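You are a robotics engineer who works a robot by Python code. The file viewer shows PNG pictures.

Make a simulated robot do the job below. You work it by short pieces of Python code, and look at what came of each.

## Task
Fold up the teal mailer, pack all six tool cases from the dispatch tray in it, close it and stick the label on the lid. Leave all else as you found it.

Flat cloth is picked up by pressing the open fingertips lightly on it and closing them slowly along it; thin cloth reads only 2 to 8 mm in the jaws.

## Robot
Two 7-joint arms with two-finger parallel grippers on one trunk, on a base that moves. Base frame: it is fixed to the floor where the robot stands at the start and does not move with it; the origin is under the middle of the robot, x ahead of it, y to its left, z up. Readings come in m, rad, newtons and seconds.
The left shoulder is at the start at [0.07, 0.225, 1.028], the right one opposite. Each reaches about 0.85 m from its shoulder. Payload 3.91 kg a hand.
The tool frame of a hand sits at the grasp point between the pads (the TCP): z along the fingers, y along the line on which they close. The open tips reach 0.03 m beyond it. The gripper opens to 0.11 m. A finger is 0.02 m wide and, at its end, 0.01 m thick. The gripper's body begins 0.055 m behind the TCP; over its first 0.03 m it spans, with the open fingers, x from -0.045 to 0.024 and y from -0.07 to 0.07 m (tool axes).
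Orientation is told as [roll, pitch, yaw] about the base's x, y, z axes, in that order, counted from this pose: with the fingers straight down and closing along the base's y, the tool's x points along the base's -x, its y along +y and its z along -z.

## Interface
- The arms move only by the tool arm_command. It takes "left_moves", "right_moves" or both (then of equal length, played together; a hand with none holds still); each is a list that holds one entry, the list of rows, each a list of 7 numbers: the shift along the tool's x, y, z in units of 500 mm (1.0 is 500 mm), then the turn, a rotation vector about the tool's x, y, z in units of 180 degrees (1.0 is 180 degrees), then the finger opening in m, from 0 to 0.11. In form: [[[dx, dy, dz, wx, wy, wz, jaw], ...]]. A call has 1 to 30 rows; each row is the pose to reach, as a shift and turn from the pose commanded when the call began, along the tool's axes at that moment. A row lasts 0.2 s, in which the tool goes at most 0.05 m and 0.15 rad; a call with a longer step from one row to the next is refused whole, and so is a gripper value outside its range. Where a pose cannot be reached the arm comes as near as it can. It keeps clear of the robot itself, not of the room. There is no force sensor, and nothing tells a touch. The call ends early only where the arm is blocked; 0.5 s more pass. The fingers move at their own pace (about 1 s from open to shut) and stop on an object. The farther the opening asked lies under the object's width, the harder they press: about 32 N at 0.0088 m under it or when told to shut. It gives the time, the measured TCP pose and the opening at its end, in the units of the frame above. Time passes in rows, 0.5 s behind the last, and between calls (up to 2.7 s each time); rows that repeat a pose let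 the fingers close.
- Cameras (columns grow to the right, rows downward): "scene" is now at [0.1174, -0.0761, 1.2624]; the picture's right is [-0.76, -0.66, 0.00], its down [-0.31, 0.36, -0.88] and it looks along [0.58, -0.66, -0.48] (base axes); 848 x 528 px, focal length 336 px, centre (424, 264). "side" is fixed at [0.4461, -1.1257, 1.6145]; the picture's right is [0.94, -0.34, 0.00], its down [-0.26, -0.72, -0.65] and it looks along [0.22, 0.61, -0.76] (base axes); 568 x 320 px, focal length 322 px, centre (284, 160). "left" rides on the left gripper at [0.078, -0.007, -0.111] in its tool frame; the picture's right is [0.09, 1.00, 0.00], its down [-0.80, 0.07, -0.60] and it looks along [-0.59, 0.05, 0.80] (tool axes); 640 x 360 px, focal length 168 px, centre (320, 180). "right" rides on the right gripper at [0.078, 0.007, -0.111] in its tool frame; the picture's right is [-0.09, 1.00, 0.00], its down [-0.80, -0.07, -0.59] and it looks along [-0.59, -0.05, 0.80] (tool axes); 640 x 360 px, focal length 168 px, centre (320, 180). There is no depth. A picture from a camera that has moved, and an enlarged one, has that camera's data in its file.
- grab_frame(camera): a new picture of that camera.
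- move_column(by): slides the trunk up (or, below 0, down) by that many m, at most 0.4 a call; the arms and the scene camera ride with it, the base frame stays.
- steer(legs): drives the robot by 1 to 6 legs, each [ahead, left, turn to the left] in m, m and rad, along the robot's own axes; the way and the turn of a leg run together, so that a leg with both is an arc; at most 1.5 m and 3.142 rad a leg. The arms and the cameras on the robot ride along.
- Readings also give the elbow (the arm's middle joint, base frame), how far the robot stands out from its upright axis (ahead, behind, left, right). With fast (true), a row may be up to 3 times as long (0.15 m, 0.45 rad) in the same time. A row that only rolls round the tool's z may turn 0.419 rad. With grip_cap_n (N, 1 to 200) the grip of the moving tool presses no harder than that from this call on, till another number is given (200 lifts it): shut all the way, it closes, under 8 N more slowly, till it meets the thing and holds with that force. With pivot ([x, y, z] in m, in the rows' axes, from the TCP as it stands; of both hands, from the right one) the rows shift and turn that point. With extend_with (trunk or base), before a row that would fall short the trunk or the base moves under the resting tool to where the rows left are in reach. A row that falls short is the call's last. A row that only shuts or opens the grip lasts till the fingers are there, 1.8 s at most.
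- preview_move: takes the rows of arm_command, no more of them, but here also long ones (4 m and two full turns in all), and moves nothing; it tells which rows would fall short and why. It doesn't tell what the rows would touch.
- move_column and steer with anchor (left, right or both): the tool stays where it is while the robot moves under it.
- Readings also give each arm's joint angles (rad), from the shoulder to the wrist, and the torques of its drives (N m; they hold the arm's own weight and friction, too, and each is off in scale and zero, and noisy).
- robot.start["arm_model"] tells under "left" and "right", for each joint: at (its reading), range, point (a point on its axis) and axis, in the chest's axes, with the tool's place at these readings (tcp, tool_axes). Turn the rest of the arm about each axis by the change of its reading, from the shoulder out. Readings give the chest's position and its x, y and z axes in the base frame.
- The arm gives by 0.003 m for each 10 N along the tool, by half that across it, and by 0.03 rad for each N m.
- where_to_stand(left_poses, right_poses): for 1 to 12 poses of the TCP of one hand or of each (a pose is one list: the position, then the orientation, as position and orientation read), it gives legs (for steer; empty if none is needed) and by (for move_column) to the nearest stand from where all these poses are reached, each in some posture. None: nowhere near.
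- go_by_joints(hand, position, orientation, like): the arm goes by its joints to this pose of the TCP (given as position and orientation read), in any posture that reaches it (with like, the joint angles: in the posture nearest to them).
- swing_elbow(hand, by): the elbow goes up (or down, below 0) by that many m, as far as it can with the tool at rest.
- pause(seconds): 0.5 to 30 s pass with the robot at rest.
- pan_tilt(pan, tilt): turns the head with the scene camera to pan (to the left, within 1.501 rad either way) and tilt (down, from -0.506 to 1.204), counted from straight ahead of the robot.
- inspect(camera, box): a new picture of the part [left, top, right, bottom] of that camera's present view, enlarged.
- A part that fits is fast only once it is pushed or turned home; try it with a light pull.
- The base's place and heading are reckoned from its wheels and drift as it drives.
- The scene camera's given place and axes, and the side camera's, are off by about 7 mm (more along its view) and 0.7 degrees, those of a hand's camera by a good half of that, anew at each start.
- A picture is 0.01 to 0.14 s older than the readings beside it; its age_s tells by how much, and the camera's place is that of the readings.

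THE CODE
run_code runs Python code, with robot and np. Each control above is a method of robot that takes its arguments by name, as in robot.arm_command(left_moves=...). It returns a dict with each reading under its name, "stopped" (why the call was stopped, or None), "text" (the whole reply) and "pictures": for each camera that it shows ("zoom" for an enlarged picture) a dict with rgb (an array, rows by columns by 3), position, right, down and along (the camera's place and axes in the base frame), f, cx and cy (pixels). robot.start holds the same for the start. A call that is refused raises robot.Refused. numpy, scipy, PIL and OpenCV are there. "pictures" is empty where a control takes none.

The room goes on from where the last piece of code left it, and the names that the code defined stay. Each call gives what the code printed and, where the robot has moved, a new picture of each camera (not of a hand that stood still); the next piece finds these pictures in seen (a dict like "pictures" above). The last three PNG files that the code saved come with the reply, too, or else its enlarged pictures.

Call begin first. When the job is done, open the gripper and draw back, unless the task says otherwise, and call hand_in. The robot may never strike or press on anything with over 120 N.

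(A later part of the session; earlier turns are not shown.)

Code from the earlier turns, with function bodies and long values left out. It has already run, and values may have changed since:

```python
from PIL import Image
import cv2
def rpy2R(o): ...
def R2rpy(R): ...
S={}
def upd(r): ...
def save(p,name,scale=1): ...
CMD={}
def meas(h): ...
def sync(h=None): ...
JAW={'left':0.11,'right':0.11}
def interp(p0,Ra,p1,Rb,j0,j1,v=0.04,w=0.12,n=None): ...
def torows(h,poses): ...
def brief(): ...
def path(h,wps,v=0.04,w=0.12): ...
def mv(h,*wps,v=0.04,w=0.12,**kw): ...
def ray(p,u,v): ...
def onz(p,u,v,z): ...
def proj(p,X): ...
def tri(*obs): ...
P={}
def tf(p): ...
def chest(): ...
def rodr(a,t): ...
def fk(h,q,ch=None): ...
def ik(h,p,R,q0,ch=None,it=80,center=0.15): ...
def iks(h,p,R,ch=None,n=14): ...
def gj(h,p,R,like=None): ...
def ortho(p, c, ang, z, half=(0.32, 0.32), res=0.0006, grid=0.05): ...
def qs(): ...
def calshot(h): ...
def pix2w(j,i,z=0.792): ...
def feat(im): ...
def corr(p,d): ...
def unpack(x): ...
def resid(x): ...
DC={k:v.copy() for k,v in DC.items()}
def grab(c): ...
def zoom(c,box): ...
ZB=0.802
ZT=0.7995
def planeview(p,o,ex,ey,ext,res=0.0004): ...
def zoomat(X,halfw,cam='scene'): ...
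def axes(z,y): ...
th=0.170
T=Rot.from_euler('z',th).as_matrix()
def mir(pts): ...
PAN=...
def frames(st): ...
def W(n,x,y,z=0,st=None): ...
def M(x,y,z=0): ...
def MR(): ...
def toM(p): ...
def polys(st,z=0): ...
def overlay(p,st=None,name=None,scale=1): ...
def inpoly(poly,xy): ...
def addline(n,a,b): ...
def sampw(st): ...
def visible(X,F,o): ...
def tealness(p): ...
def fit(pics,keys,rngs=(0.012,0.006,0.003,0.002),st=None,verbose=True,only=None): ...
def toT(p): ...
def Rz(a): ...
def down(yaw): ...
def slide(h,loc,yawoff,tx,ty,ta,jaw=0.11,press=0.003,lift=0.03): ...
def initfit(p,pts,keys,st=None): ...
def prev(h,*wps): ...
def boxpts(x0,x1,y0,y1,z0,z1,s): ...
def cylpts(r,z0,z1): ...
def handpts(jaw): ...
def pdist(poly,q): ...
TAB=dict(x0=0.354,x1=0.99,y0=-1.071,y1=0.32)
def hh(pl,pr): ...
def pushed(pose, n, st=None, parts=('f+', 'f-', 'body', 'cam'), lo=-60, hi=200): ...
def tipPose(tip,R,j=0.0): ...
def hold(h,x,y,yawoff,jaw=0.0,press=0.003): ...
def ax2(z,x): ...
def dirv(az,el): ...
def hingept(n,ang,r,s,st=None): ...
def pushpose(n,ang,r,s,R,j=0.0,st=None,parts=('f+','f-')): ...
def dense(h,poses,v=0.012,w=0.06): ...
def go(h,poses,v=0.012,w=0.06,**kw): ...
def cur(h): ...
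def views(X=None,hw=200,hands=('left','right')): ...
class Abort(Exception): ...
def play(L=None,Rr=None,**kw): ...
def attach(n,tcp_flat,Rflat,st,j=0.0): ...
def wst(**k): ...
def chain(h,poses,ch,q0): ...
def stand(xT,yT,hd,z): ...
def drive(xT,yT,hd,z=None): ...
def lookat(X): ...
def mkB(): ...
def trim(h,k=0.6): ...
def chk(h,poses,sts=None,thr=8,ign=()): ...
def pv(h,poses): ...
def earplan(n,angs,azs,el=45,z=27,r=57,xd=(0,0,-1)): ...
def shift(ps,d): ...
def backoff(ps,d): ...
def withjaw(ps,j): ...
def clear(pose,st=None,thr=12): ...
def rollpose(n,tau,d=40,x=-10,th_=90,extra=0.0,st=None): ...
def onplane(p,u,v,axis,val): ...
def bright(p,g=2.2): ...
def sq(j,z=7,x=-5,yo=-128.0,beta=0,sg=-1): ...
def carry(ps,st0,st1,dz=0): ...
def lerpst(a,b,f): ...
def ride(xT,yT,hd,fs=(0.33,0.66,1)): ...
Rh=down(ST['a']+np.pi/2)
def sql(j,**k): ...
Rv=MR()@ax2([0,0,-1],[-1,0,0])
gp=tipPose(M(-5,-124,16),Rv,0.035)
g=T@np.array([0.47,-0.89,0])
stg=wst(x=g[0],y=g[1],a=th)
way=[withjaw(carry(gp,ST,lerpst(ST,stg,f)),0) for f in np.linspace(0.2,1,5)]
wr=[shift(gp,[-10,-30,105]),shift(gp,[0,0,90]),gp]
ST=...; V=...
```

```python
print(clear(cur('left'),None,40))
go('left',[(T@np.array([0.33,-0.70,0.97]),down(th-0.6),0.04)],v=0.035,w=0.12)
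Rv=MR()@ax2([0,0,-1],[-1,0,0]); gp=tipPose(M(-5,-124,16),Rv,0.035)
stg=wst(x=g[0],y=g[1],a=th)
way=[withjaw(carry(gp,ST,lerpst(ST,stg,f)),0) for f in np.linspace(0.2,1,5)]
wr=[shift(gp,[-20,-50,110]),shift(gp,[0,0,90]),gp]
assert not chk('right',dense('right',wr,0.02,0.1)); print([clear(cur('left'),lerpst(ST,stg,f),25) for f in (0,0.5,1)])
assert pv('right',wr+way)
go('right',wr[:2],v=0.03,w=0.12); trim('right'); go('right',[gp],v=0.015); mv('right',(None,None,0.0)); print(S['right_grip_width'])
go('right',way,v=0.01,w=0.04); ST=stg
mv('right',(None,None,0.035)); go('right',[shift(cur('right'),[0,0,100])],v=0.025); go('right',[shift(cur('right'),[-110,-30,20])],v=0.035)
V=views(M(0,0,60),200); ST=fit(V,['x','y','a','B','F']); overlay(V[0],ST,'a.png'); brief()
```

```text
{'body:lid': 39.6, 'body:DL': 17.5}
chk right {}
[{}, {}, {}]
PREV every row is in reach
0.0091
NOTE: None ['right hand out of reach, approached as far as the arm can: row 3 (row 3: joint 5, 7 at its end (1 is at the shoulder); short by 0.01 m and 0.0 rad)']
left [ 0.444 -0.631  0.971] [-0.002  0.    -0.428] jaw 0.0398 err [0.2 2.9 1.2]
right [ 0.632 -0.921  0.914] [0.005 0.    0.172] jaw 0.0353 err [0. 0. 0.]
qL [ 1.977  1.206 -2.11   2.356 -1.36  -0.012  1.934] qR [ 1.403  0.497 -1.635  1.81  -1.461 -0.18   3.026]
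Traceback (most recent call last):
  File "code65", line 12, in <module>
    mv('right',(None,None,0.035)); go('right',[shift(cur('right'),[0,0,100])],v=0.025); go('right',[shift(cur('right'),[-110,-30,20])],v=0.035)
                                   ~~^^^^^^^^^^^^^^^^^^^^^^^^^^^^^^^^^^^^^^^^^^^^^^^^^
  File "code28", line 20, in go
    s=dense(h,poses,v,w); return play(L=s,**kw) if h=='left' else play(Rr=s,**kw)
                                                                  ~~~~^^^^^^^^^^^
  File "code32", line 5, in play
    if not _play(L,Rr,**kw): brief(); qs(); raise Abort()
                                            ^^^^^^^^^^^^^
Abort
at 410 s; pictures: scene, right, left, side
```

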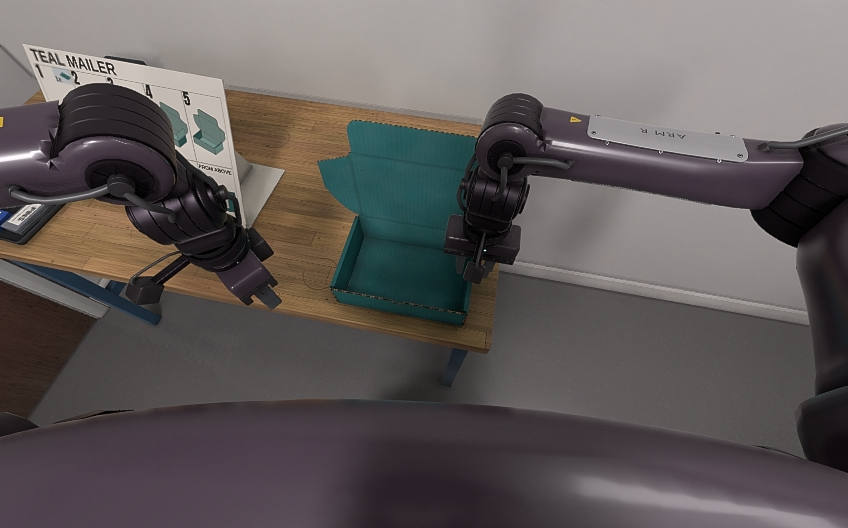

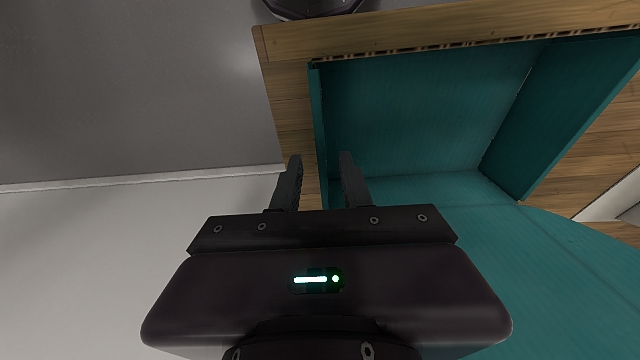

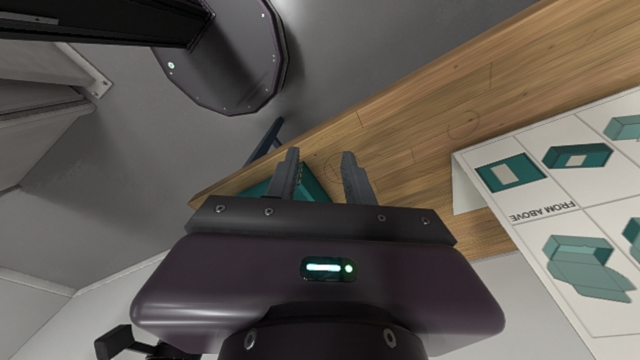

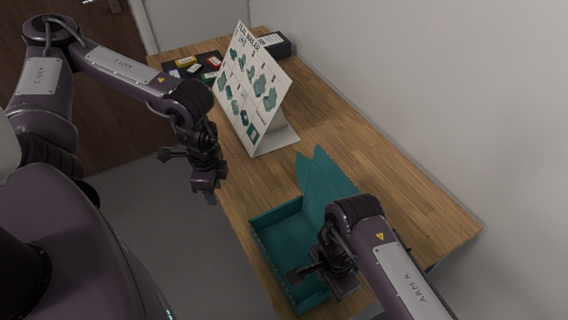

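```python
go('right',[(CMD['right'][0]+T@np.array([-0.03,-0.01,0.04]),down(th+0.7),0.035),(T@np.array([0.40,-1.12,0.99]),down(th+1.2),0.035)],v=0.03,w=0.12)
V=views(M(0,0,60),200); ST=fit(V,['x','y','a','B','F']); overlay(V[0],ST,'a.png')
s2=corr(P['s2'],DC['scene'])
for n,(u,v,z) in dict(doorframe=(345,497,0),skirt=(400,440,0),trayFL=(447,401,0.81),trayBL=(530,307,0.81),label=(642,258,0.87),disp=(660,303,0.8)).items(): print(n,toT(onz(s2,u,v,z)))
print(S['stands out']); print(toT(S['left_elbow']),toT(S['right_elbow']))
```

```text
{'x': 0.6139, 'y': -0.7986, 'a': 0.1749, 'B': 85.9, 'F': 90.2} n 1033 inl 0.69
doorframe [0.365 0.522 0.   ]
skirt [0.613 0.498 0.   ]
trayFL [0.388 0.191 0.81 ]
trayBL [0.651 0.173 0.81 ]
label [0.86  0.032 0.87 ]
disp [ 0.833 -0.028  0.8  ]
[0.397, 0.265, 0.572, 0.509]
[ 0.154 -0.481  1.3  ] [ 0.373 -1.393  1.341]
at 412 s; pictures: scene, right, side, a.png
```

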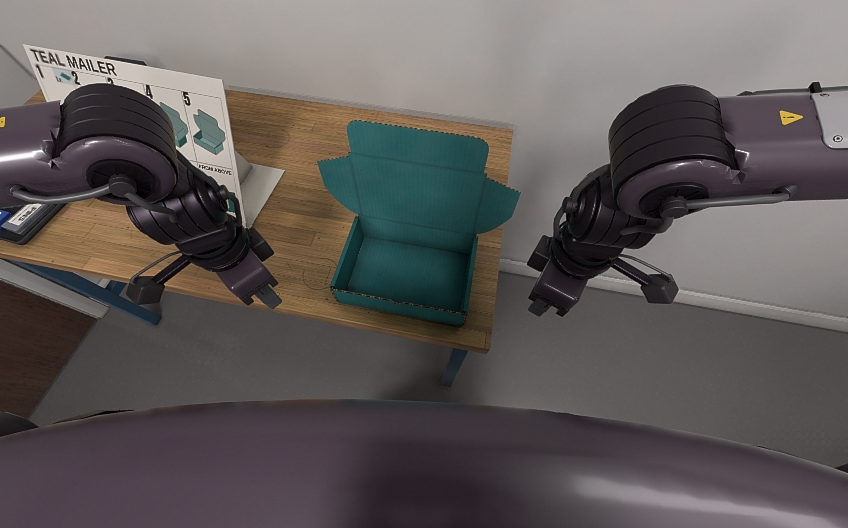

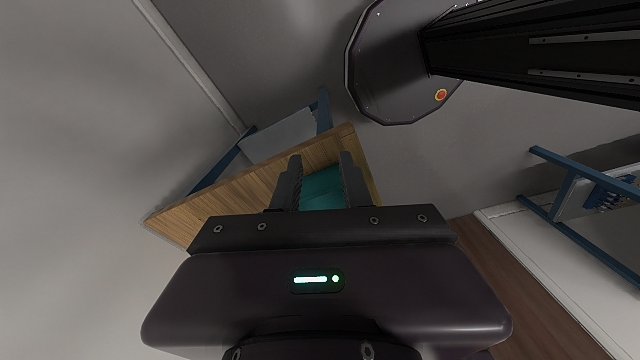

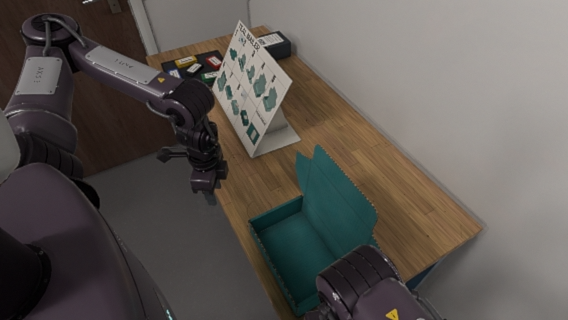

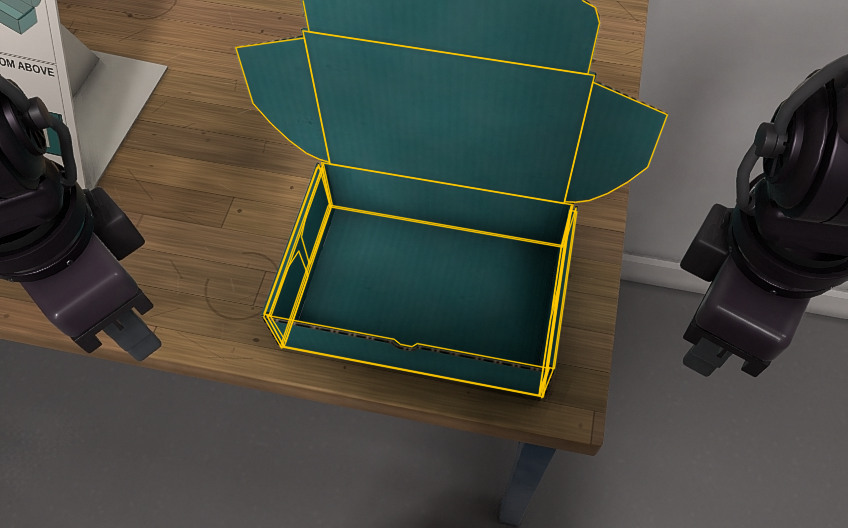

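```python
assert ride(0.04,-0.22,0.0,fs=np.linspace(0.1,1,10))
drive(0.04,-0.22,0.0); lookat(T@np.array([0.52,0.03,0.8]))
brief(); print(toT(CMD['left'][0]),toT(CMD['right'][0]))
tz=zoomat(T@np.array([0.52,0.04,0.81]),150); save(tz,'a.png')
```

```text
ride []
stand [ 0.032 -0.221  0.   ] 0.011999999999999983 1.2591
left [0.351 0.104 0.97 ] [ 0.     0.003 -0.565] jaw 0.0398 err [-0.4  0.  -0.7]
right [ 0.433 -0.316  0.989] [-0.001  0.001  1.236] jaw 0.0353 err [ 0.3 -0.9 -1.3]
[0.364 0.043 0.971] [ 0.373 -0.384  0.99 ]
at 419 s; pictures: scene, right, left, side, a.png
```

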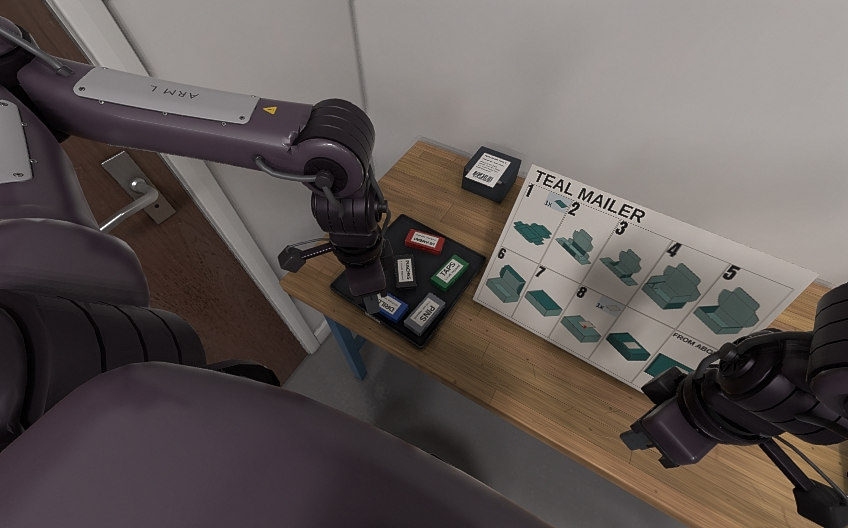

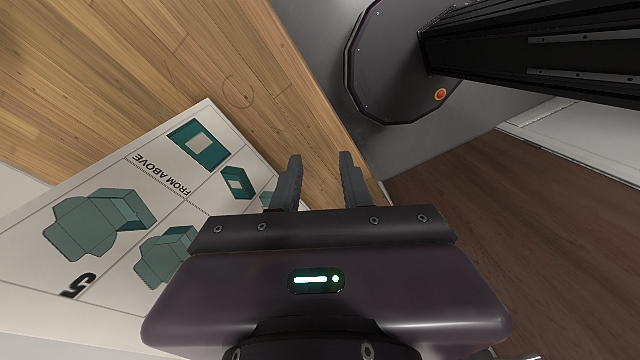

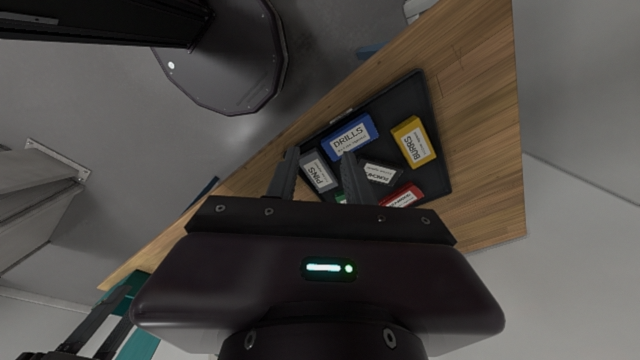

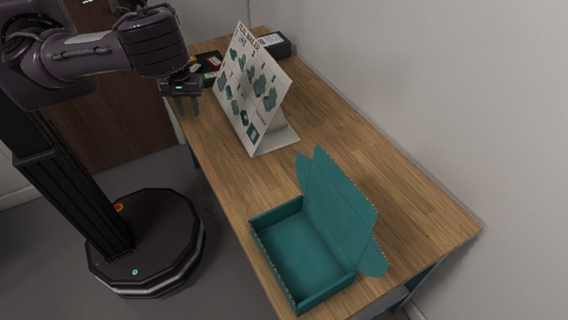

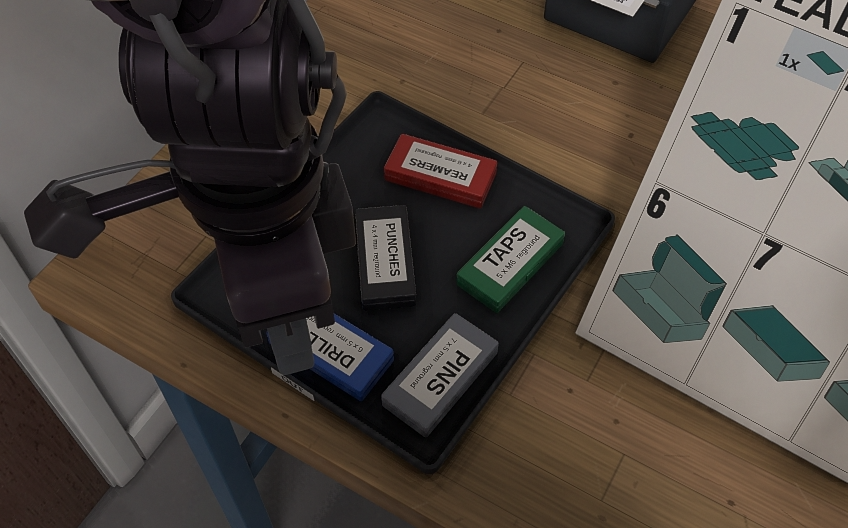

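```python
go('left',[(T@np.array([0.52,0.04,0.96]),down(th-0.1),0.11)],v=0.035,w=0.12); trim('left'); qs(); print(toT(S['left_elbow']))
tl=zoom('left',[170,0,470,200])
cT=(T@np.array([0.52,0.05,0]))[:2]
a=ortho(bright(tl,1.5),cT,th,0.826,half=(0.16,0.17),res=0.0004,grid=0.02); b=ortho(bright(tz,1.7),cT,th,0.826,half=(0.16,0.17),res=0.0004,grid=0.02)
Image.fromarray(a).save('a.png'); Image.fromarray(b).save('b.png')
```

```text
qL [ 1.838  0.84  -2.047  1.742 -1.267  0.124  2.342] qR [ 2.     0.834 -2.061  2.361 -1.253  0.08   1.99 ]
[0.308 0.22  1.307]
at 421 s; pictures: scene, left, side, a.png, b.png
```

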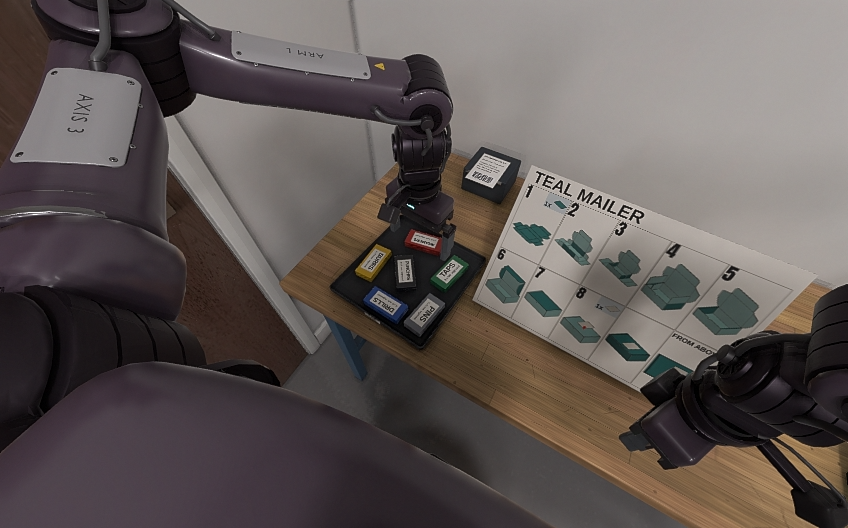

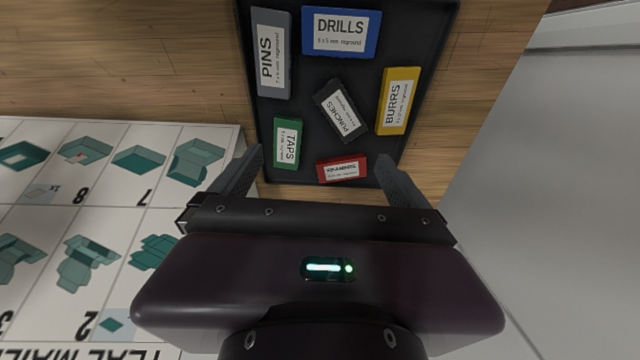

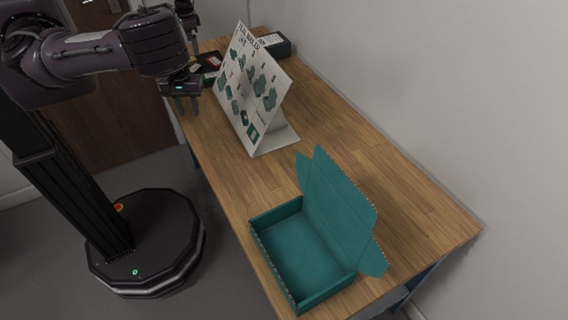

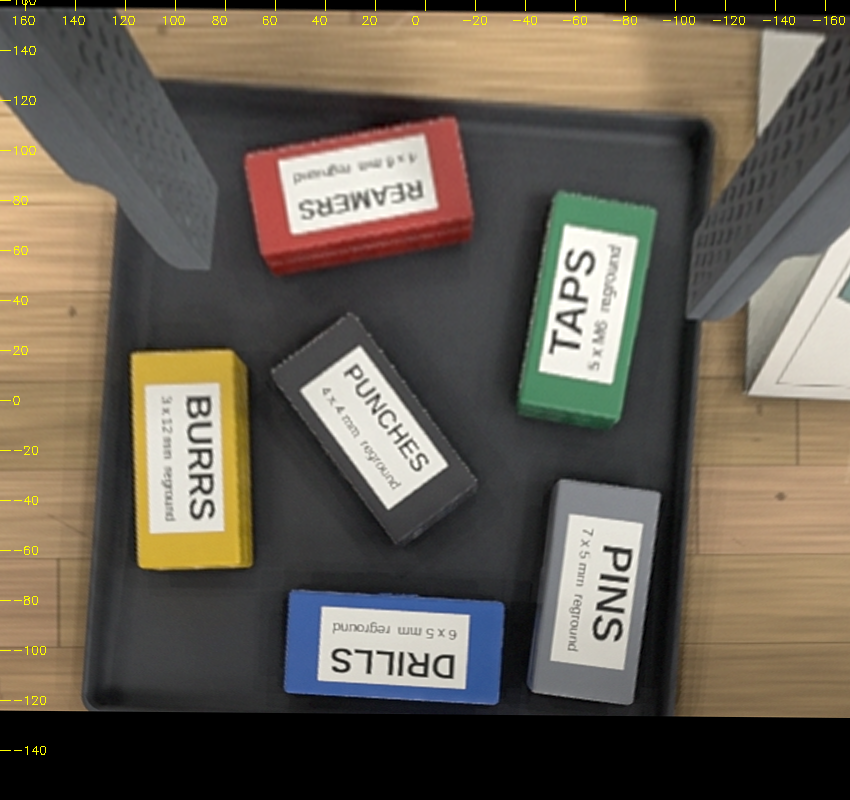

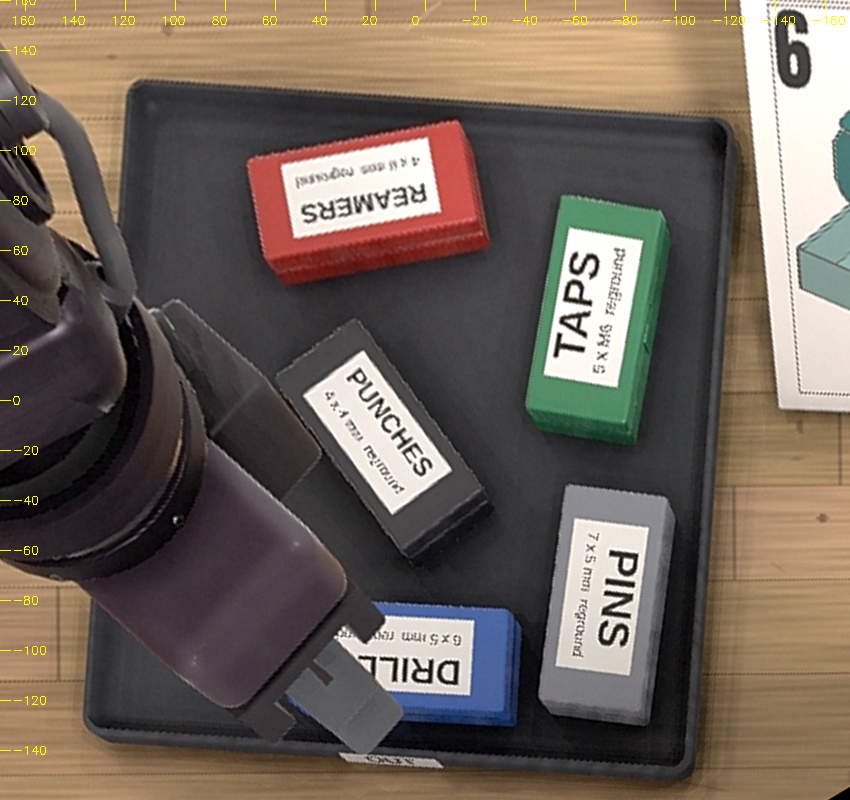

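```python
def labels(p,z,c=None,half=(0.16,0.17),res=0.0004):
    c=cT if c is None else c
    im=ortho(p,c,th,z,half=half,res=res,grid=0).astype(np.float32); mn=im.min(-1); thr=0.62*np.percentile(mn,99)
    m=((mn>thr)&(im.max(-1)-mn<0.25*im.max(-1))).astype(np.uint8); m=cv2.morphologyEx(m,cv2.MORPH_CLOSE,np.ones((7,7),np.uint8)); out=[]
    for cn in cv2.findContours(m,cv2.RETR_EXTERNAL,cv2.CHAIN_APPROX_NONE)[0]:
        (u,v),(w,h),ang=cv2.minAreaRect(cn); L,Wd=max(w,h)*res,min(w,h)*res
        if 0.052<L<0.068 and 0.025<Wd<0.036:
            a=np.radians(ang if w>h else ang+90); d=np.array([-np.sin(a),-np.cos(a)]); yaw=np.arctan2(d[1],d[0]); yaw=(yaw+2.85)%np.pi-2.85
            out.append((np.array(c)+(T@np.array([half[0]-v*res,half[1]-u*res,0]))[:2],yaw,L,Wd))
    return out
tz=zoomat(T@np.array([0.52,0.04,0.81]),150)
for z in (0.820,0.824):
    for p in (tl,tz): print(z,[(tuple(np.round(toT(np.r_[c,0])[:2]*1000).tolist()),round(y,2),round(L*1000)) for c,y,L,w in sorted(labels(p,z),key=lambda o:round(toT(np.r_[o[0],0])[0]*10)+toT(np.r_[o[0],0])[1])])
sc=grab('scene'); print('board BL',toT(onz(sc,472,299,ZT+0.002)),'TL',toT(onz(sc,531,164,1.063)))
save(bright(zoomat(T@np.array([0.45,0.0,0.81]),60),2),'a.png')
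```

```text
0.82 [((444.0, -20.0), np.float64(-0.13), 61), ((421.0, 63.0), np.float64(-1.63), 61), ((511.0, 71.0), np.float64(-2.51), 61), ((498.0, 149.0), np.float64(0.03), 60), ((561.0, -16.0), np.float64(-0.17), 62), ((610.0, 78.0), np.float64(-1.39), 61)]
0.82 [((444.0, -19.0), np.float64(-0.13), 60), ((421.0, 64.0), np.float64(-1.62), 60), ((510.0, 72.0), np.float64(-2.5), 60), ((498.0, 149.0), np.float64(0.03), 59), ((561.0, -15.0), np.float64(-0.17), 60), ((609.0, 78.0), np.float64(-1.39), 60)]
0.824 [((444.0, -19.0), np.float64(-0.13), 60), ((421.0, 63.0), np.float64(-1.63), 60), ((510.0, 71.0), np.float64(-2.51), 60), ((497.0, 147.0), np.float64(0.03), 59), ((559.0, -16.0), np.float64(-0.17), 61), ((608.0, 77.0), np.float64(-1.39), 60)]
0.824 [((442.0, -20.0), np.float64(-0.13), 60), ((419.0, 62.0), np.float64(-1.62), 60), ((508.0, 70.0), np.float64(-2.5), 60), ((496.0, 147.0), np.float64(0.03), 59), ((558.0, -16.0), np.float64(-0.17), 60), ((606.0, 77.0), np.float64(-1.39), 60)]
board BL [ 0.533 -0.086  0.801] TL [ 0.683 -0.093  1.063]
at 421 s; pictures: a.png
```

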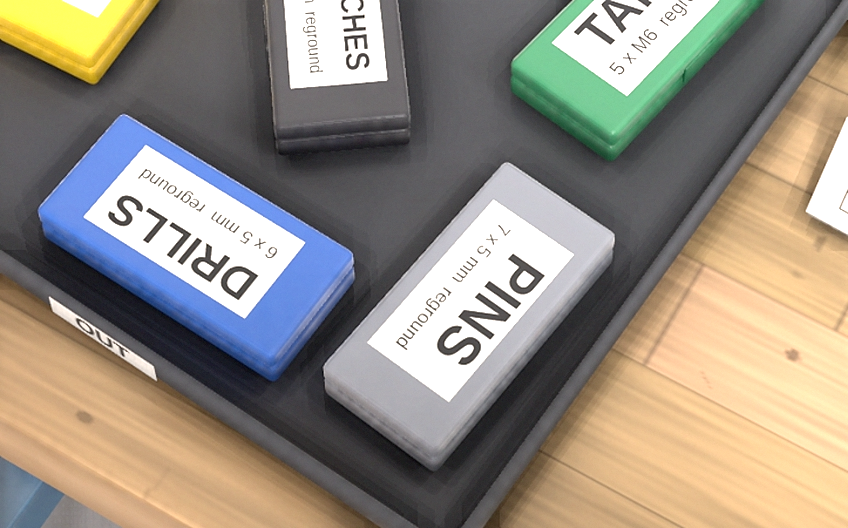

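```python
zz=zoomat(T@np.array([0.45,0.0,0.81]),60)
def vdrop(p,top,bot,ztop):
    X=onz(p,*top,ztop); zs=np.linspace(ztop-0.04,ztop,401); e=[np.linalg.norm(proj(p,[X[0],X[1],z])-bot) for z in zs]; return zs[np.argmin(e)],min(e)
print(vdrop(zz,(270,358),(272,380),0.8205),vdrop(zz,(433,447),(433,471),0.8205),vdrop(zz,(409,118),(409,143),0.8205))
ims=[ortho(bright(p,2),(T@np.array([0.43,0.02,0]))[:2],th,0.812,half=(0.07,0.10),res=0.00025,grid=0.01) for p in (tl,tz)]
Image.fromarray(np.vstack(ims)).save('a.png')
```

```text
(np.float64(0.8059), np.float64(0.989915132660515)) (np.float64(0.8036), np.float64(0.20292587878458235)) (np.float64(0.8056), np.float64(0.5668986226587133))
at 421 s; pictures: a.png
```

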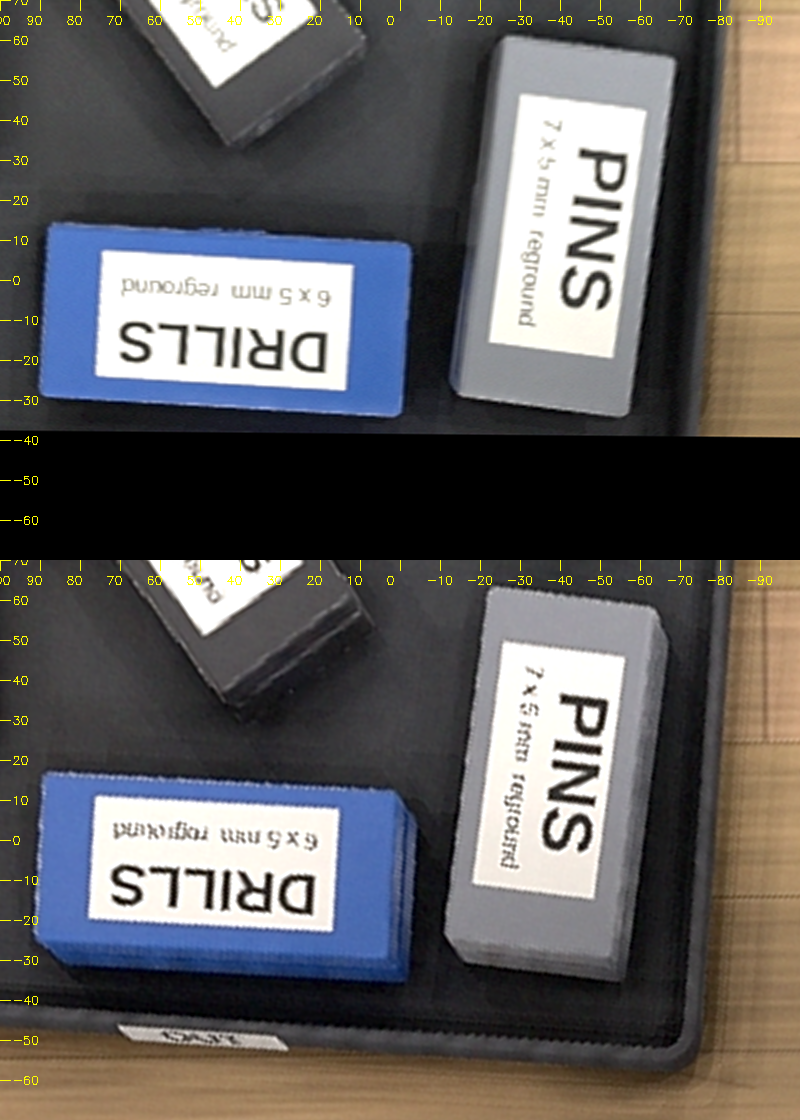

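```python
CASES=dict(DRILLS=(0.421,0.063),PINS=(0.444,-0.020),PUNCHES=(0.511,0.071),BURRS=(0.498,0.149),TAPS=(0.561,-0.016),REAMERS=(0.610,0.078))
ZC=0.8205
TRAVEL=lambda: np.r_[S['robot x, y, heading'][:2],0.975]+Rz(S['robot x, y, heading'][2])@np.array([0.37,0.20,0])
def pick(name,jaw=0.049):
    go('left',[(T@np.array([0.51,0.04,0.96]),down(th-0.1),jaw)],v=0.04,w=0.13); trim('left')
    est=[]
    for p in (zoom('left',[170,0,470,200]),zoomat(T@np.array([0.52,0.04,0.81]),150)):
        L=[o for o in labels(p,ZC) if np.linalg.norm(toT(np.r_[o[0],0])[:2]-CASES[name])<0.025]
        if L: est.append(np.r_[L[0][0],L[0][1]])
    print(name,np.round(est,4)); assert est
    e=np.mean(est,0); R=down(th+e[2]); 
    up=tipPose([e[0],e[1],0.85],R,jaw); dn=tipPose([e[0],e[1],0.8075],R,jaw)
    assert pv('left',[up,dn])
    go('left',[(np.r_[up[0][:2],0.92],R,jaw),up],v=0.035,w=0.14); trim('left',0.8)
    go('left',[dn],v=0.012); err=(meas('left')[0]-CMD['left'][0])*1000; print('err',np.round(err,1))
    if err[2]>3.5: raise Abort()
    mv('left',(None,None,0.02)); w=S['left_grip_width']; print('grip',w,'z',S['left_position'][2])
    global ZGRIP; ZGRIP=meas('left')[0][2]
    assert 0.035<w<0.046
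    go('left',[(dn[0]+[0,0,0.03],R,0.02)],v=0.015); go('left',[(np.r_[dn[0][:2],0.95],R,0.02),(TRAVEL(),down(th-0.4),0.02)],v=0.035,w=0.13); print('grip',S['left_grip_width'])
pick('DRILLS')
save(zoom('left',[220,80,420,220]),'a.png')
```

```text
DRILLS [[ 0.403  0.133 -1.628]
 [ 0.404  0.134 -1.625]]
PREV every row is in reach
err [0.  0.1 0.1]
grip 0.041 z 0.8378
grip 0.041
at 432 s; pictures: scene, left, side, a.png
```

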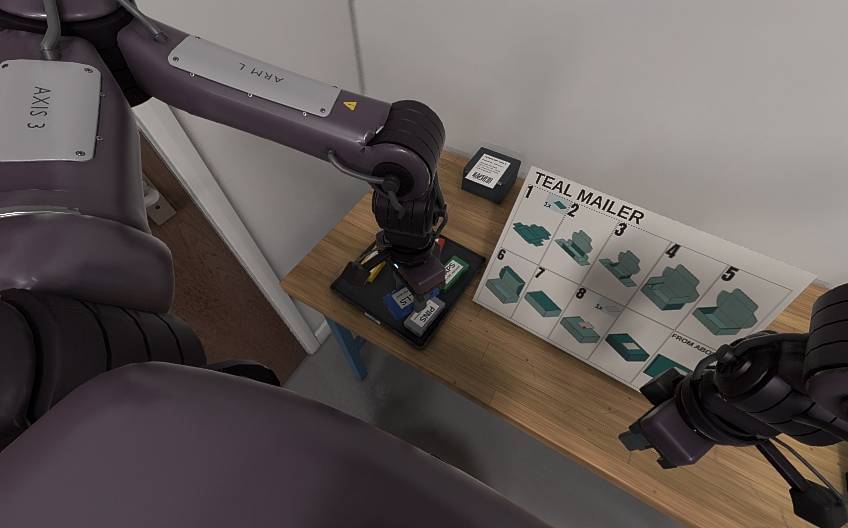

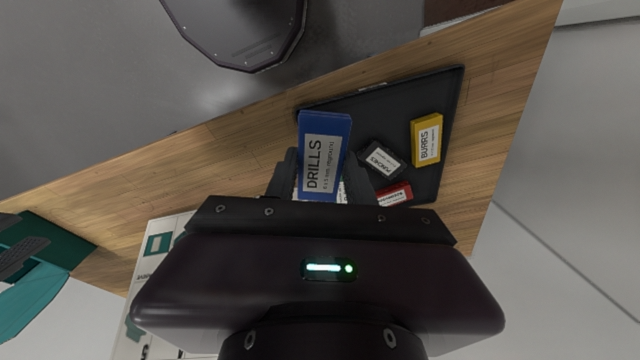

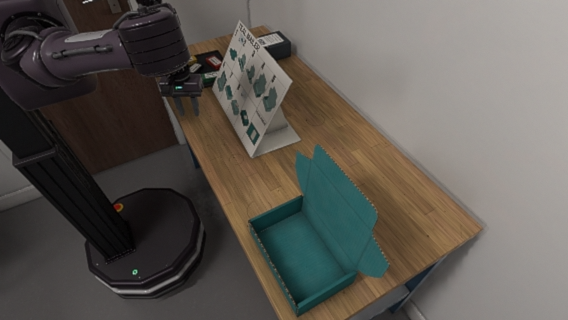

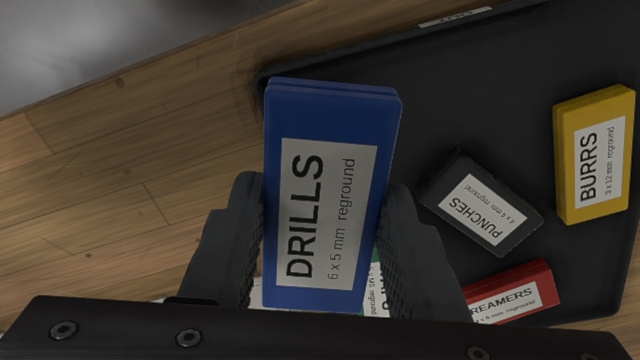

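```python
def tobox():
    global ST
    assert ride(0.04,-1.04,0.0,fs=np.linspace(0.1,1,10))
    drive(0.04,-1.04,0.0); lookat(M(0,0,30))
    V=views(M(0,0,70),220); s=fit(V,['x','y','a'],rngs=(0.02,0.012,0.006,0.003,0.002)); ST=s; return V
def totray():
    assert ride(0.04,-0.22,0.0,fs=np.linspace(0.1,1,10))
    drive(0.04,-0.22,0.0); lookat(T@np.array([0.52,0.03,0.8]))
def place(y,layer,x=14):
    R=down(ST['a']); zt=ZGRIP-0.803+ZB+0.0178*layer+0.0008; p=M(x,y)
    up=(np.r_[p[:2],0.935],R,0.02); nr=(np.r_[p[:2],zt+0.015],R,0.02); dn=(np.r_[p[:2],zt],R,0.02)
    assert pv('left',[up,dn]); assert not chk('left',dense('left',[up,nr],0.02,0.1),thr=6)
    go('left',[up],v=0.03,w=0.12); trim('left'); go('left',[nr],v=0.02); trim('left',0.8); go('left',[dn],v=0.005)
    print('err',np.round((meas('left')[0]-CMD['left'][0])*1000,1),'grip',S['left_grip_width'])
    mv('left',(None,None,0.05)); go('left',[(nr[0]+[0,0,0.01],R,0.05)],v=0.012); go('left',[(up[0],R,0.05),(TRAVEL(),down(th-0.4),0.05)],v=0.035,w=0.13)
V=tobox(); overlay(V[0],ST,'a.png')
```

```text
ride []
stand [ 0.033 -1.024  0.   ] -0.008000000000000007 1.2617
{'x': 0.6111, 'y': -0.796, 'a': 0.1896} n 1227 inl 0.68
at 438 s; pictures: scene, right, left, side, a.png
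```

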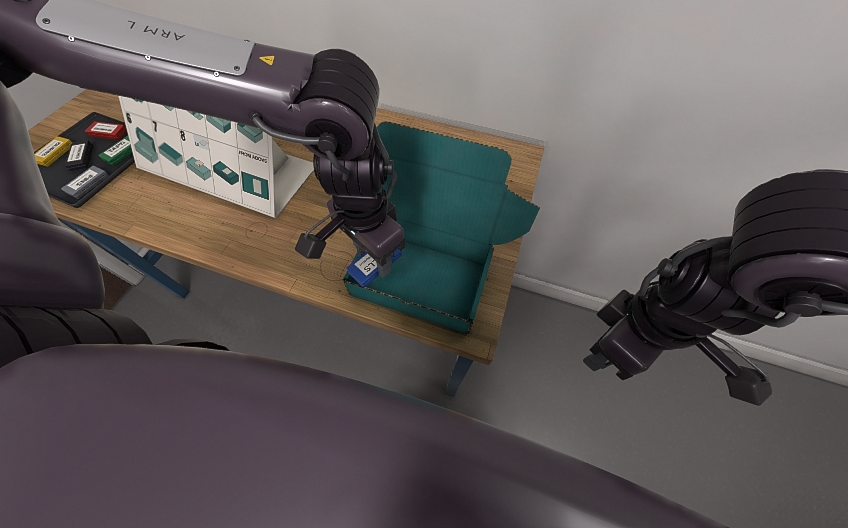

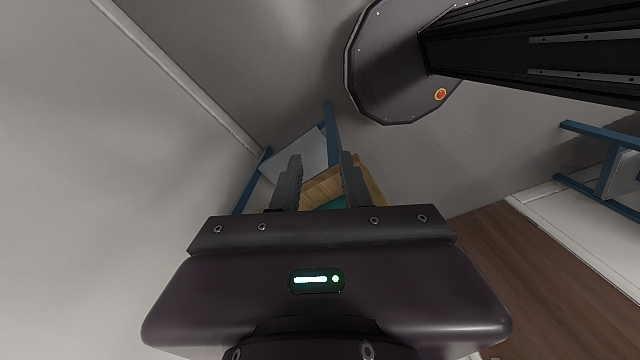

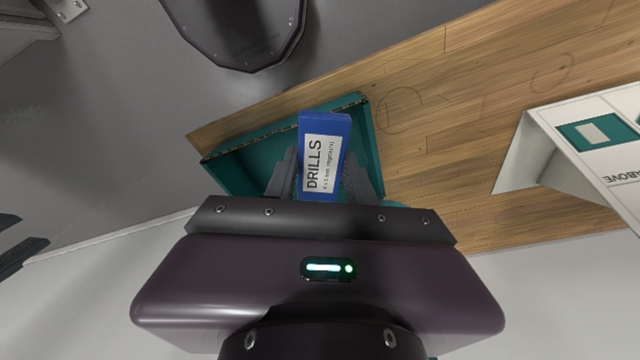

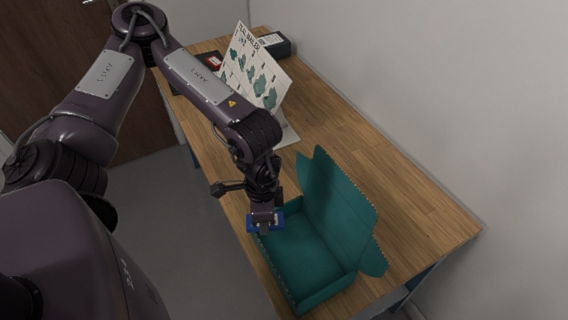

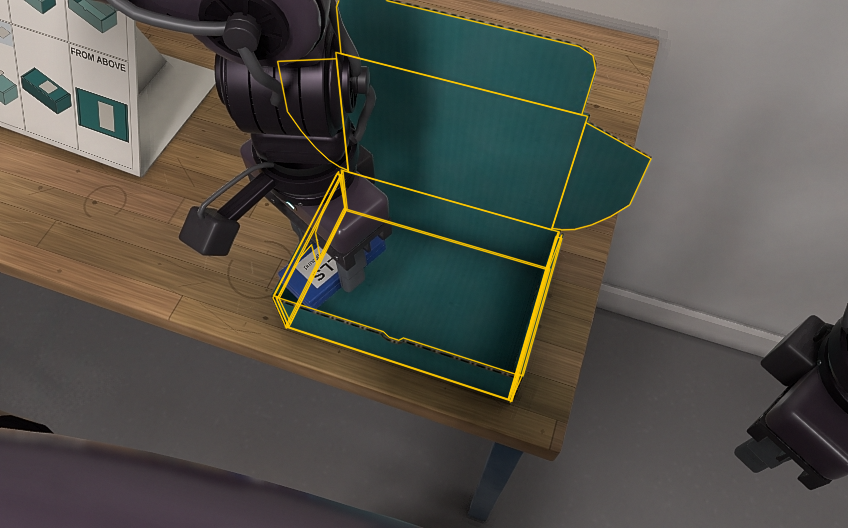

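```python
BOXT=Rz(0.170).T@np.array([0.6139,-0.7986,0]); BOXA=0.0049; O=np.zeros(3)
def fromT(p): return T@np.array(p,float)+O
def toT(p): return np.round(T.T@(np.array(p,float)-O),4)
def register():
    global th,T,O,cT
    th=ST['a']-BOXA; T=Rz(th); O=np.array([ST['x'],ST['y'],0])-T@BOXT; cT=fromT([0.52,0.05,0])[:2]; print('reg',round(th,4),O)
def clear(pose,st=None,thr=12):
    p,R,j=pose; F=frames(st or ST); out={}; allT=[]
    for k,v in handpts(j).items():
        X=v@R.T+p
        for n in PAN:
            q=(X-F[n][1])@F[n][0]*1000; q=q[np.abs(q[:,2])<thr+3]
            if len(q):
                d=pdist(PAN[n][3],q).min()
                if d<thr: out[k+':'+n]=round(float(d),1)
        Xt=(X-O)@T; allT.append(Xt); e=np.maximum(np.maximum(np.array([TAB['x0'],TAB['y0'],0.76])-Xt,Xt-np.array([TAB['x1'],TAB['y1'],ZT])),0)
        d=np.linalg.norm(e,axis=1).min()*1000
        if d<thr: out[k+':table']=round(float(d),1)
    X=np.vstack(allT); xf=0.503+(np.clip(X[:,1],-0.52,-0.09)+0.52)*0.07+(np.clip(X[:,2],0.8,1.065)-0.8)*0.57
    e=np.c_[np.maximum(np.maximum(xf-X[:,0],X[:,0]-0.73),0)*0.87,np.maximum(np.maximum(-0.523-X[:,1],X[:,1]+0.086),0),np.maximum(X[:,2]-1.065,0)]
    d=np.linalg.norm(e,axis=1).min()*1000
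    if d<thr+15: out['BOARD']=round(float(d),1)
    return out
def ride(xT,yT,hd,fs=(0.33,0.66,1)):
    x,y,h0=S['robot x, y, heading']; g=fromT([xT,yT,0]); c0=np.array([x,y,0]); bad=[]
    for c,dh in [(c0+(g-c0)*f,0) for f in fs]+[(g,(th+hd-h0)*f) for f in (0.33,0.66,1)]:
        for h in('left','right'):
            cl=clear((c+Rz(dh)@(CMD[h][0]-c0),Rz(dh)@CMD[h][1],JAW[h]),None,20)
            if cl: bad.append((h,cl))
    if bad: print('ride',bad)
    return not bad
def drive(xT,yT,hd,z=None):
    x,y,h0=S['robot x, y, heading']; g=fromT([xT,yT,0]); dl=Rz(-h0)@np.array([g[0]-x,g[1]-y,0]); dh=th+hd-h0; legs=[]
    if np.hypot(*dl[:2])>0.003: legs.append([float(dl[0]),float(dl[1]),0])
    if abs(dh)>0.005: legs.append([0,0,float(dh)])
    if legs:
        r=upd(robot.steer(legs=legs))
        if r['stopped']: print('STEER',r['stopped']); sync(); raise Abort()
    if z is not None and abs(z-S['chest position'][2])>0.005: upd(robot.move_column(by=float(z-S['chest position'][2])))
    sync(); print('stand',toT(np.r_[S['robot x, y, heading'][:2],0]),round(S['robot x, y, heading'][2]-th,3),S['chest position'][2])
def pick(name,jaw=0.049,dx=0.0):
    global ZGRIP,DXG
    go('left',[(fromT([0.51,0.04,0.96]),down(th-0.1),jaw)],v=0.04,w=0.13); trim('left')
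    est=[]
    for p in (zoom('left',[170,0,470,200]),zoomat(fromT([0.52,0.04,0.81]),150)):
        L=[o for o in labels(p,ZC) if np.linalg.norm(toT(np.r_[o[0],0])[:2]-CASES[name])<0.03]
        if L: est.append(np.r_[L[0][0],L[0][1]])
    print(name,np.round(est,4),toT(np.r_[est[0][:2],0])); assert est
    e=np.mean(est,0); R=down(th+e[2]); DXG=dx; c=np.r_[e[:2],0]+R[:,0]*dx
    up=tipPose([c[0],c[1],0.85],R,jaw); dn=tipPose([c[0],c[1],0.8075],R,jaw)
    assert pv('left',[up,dn])
    go('left',[(np.r_[up[0][:2],0.92],R,jaw),up],v=0.035,w=0.14); trim('left',0.8)
    go('left',[dn],v=0.012); err=(meas('left')[0]-CMD['left'][0])*1000; print('err',np.round(err,1))
    if err[2]>3.5: raise Abort()
    mv('left',(None,None,0.02)); w=S['left_grip_width']; print('grip',w,'z',S['left_position'][2])
    ZGRIP=(meas('left')[0][2]+dn[0][2])/2
    assert 0.035<w<0.046
    go('left',[(dn[0]+[0,0,0.03],R,0.02)],v=0.015); go('left',[(np.r_[dn[0][:2],0.95],R,0.02),(TRAVEL(),down(th-0.4),0.02)],v=0.035,w=0.13); print('grip',S['left_grip_width'])
def totray():
    assert ride(0.04,-0.22,0.0,fs=np.linspace(0.1,1,10))
    drive(0.04,-0.22,0.0); lookat(fromT([0.52,0.03,0.8]))
register(); place(0,0)
save(zoomat(M(0,0,30),130),'a.png')
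```

```text
reg 0.1847 [-0.015 -0.007  0.   ]
PREV every row is in reach
chk left {}
err [0.3 0.5 1.2] grip 0.041
at 446 s; pictures: scene, left, side, a.png
```

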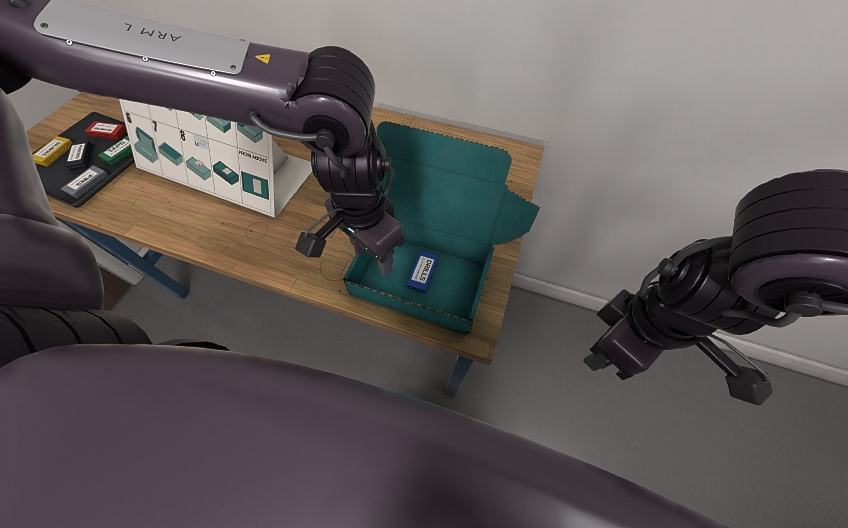

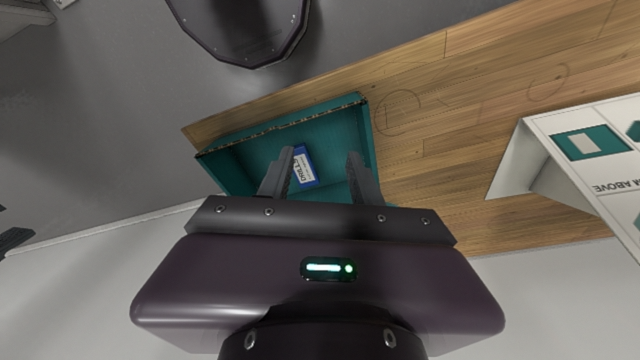

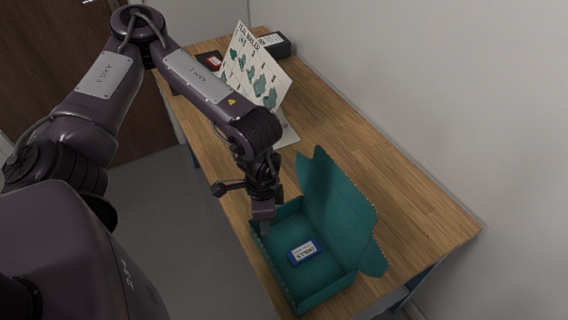

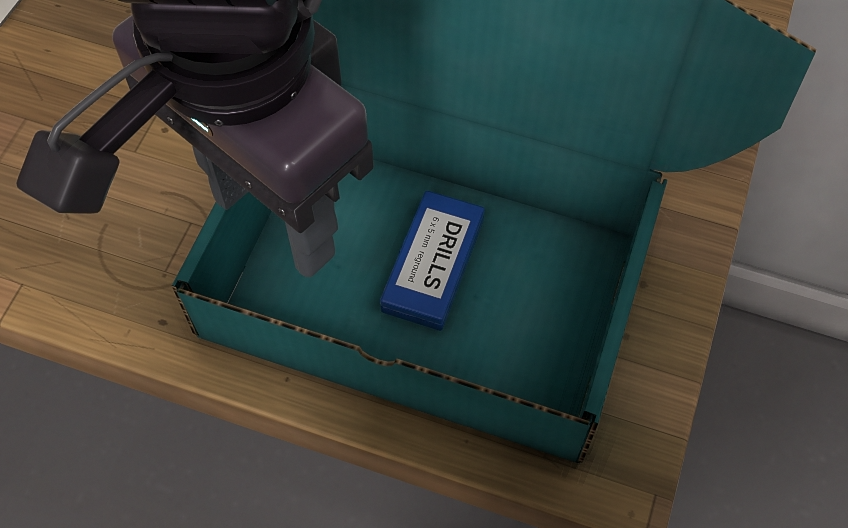

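```python
totray(); pick('PINS'); tray1=zoomat(fromT([0.52,0.04,0.81]),150)
V=tobox(); register(); place(-60,0)
save(tray1,'a.png'); save(zoomat(M(0,0,30),130),'b.png')
```

```text
stand [ 0.038 -0.219  0.   ] 0.005 1.2613
PINS [[ 0.428  0.058 -0.128]
 [ 0.428  0.058 -0.13 ]] [ 0.447 -0.018  0.   ]
PREV every row is in reach
err [-0.8  0.4  0.3]
grip 0.0412 z 0.8403
grip 0.0412
stand [ 0.049 -1.047  0.   ] 0.02 1.2617
{'x': 0.6152, 'y': -0.7916, 'a': 0.1973} n 1273 inl 0.69
reg 0.1924 [-0.016 -0.007  0.   ]
PREV every row is in reach
chk left {}
err [ 2.2 -1.6  1.2] grip 0.0412
at 474 s; pictures: scene, right, left, side, a.png, b.png
```

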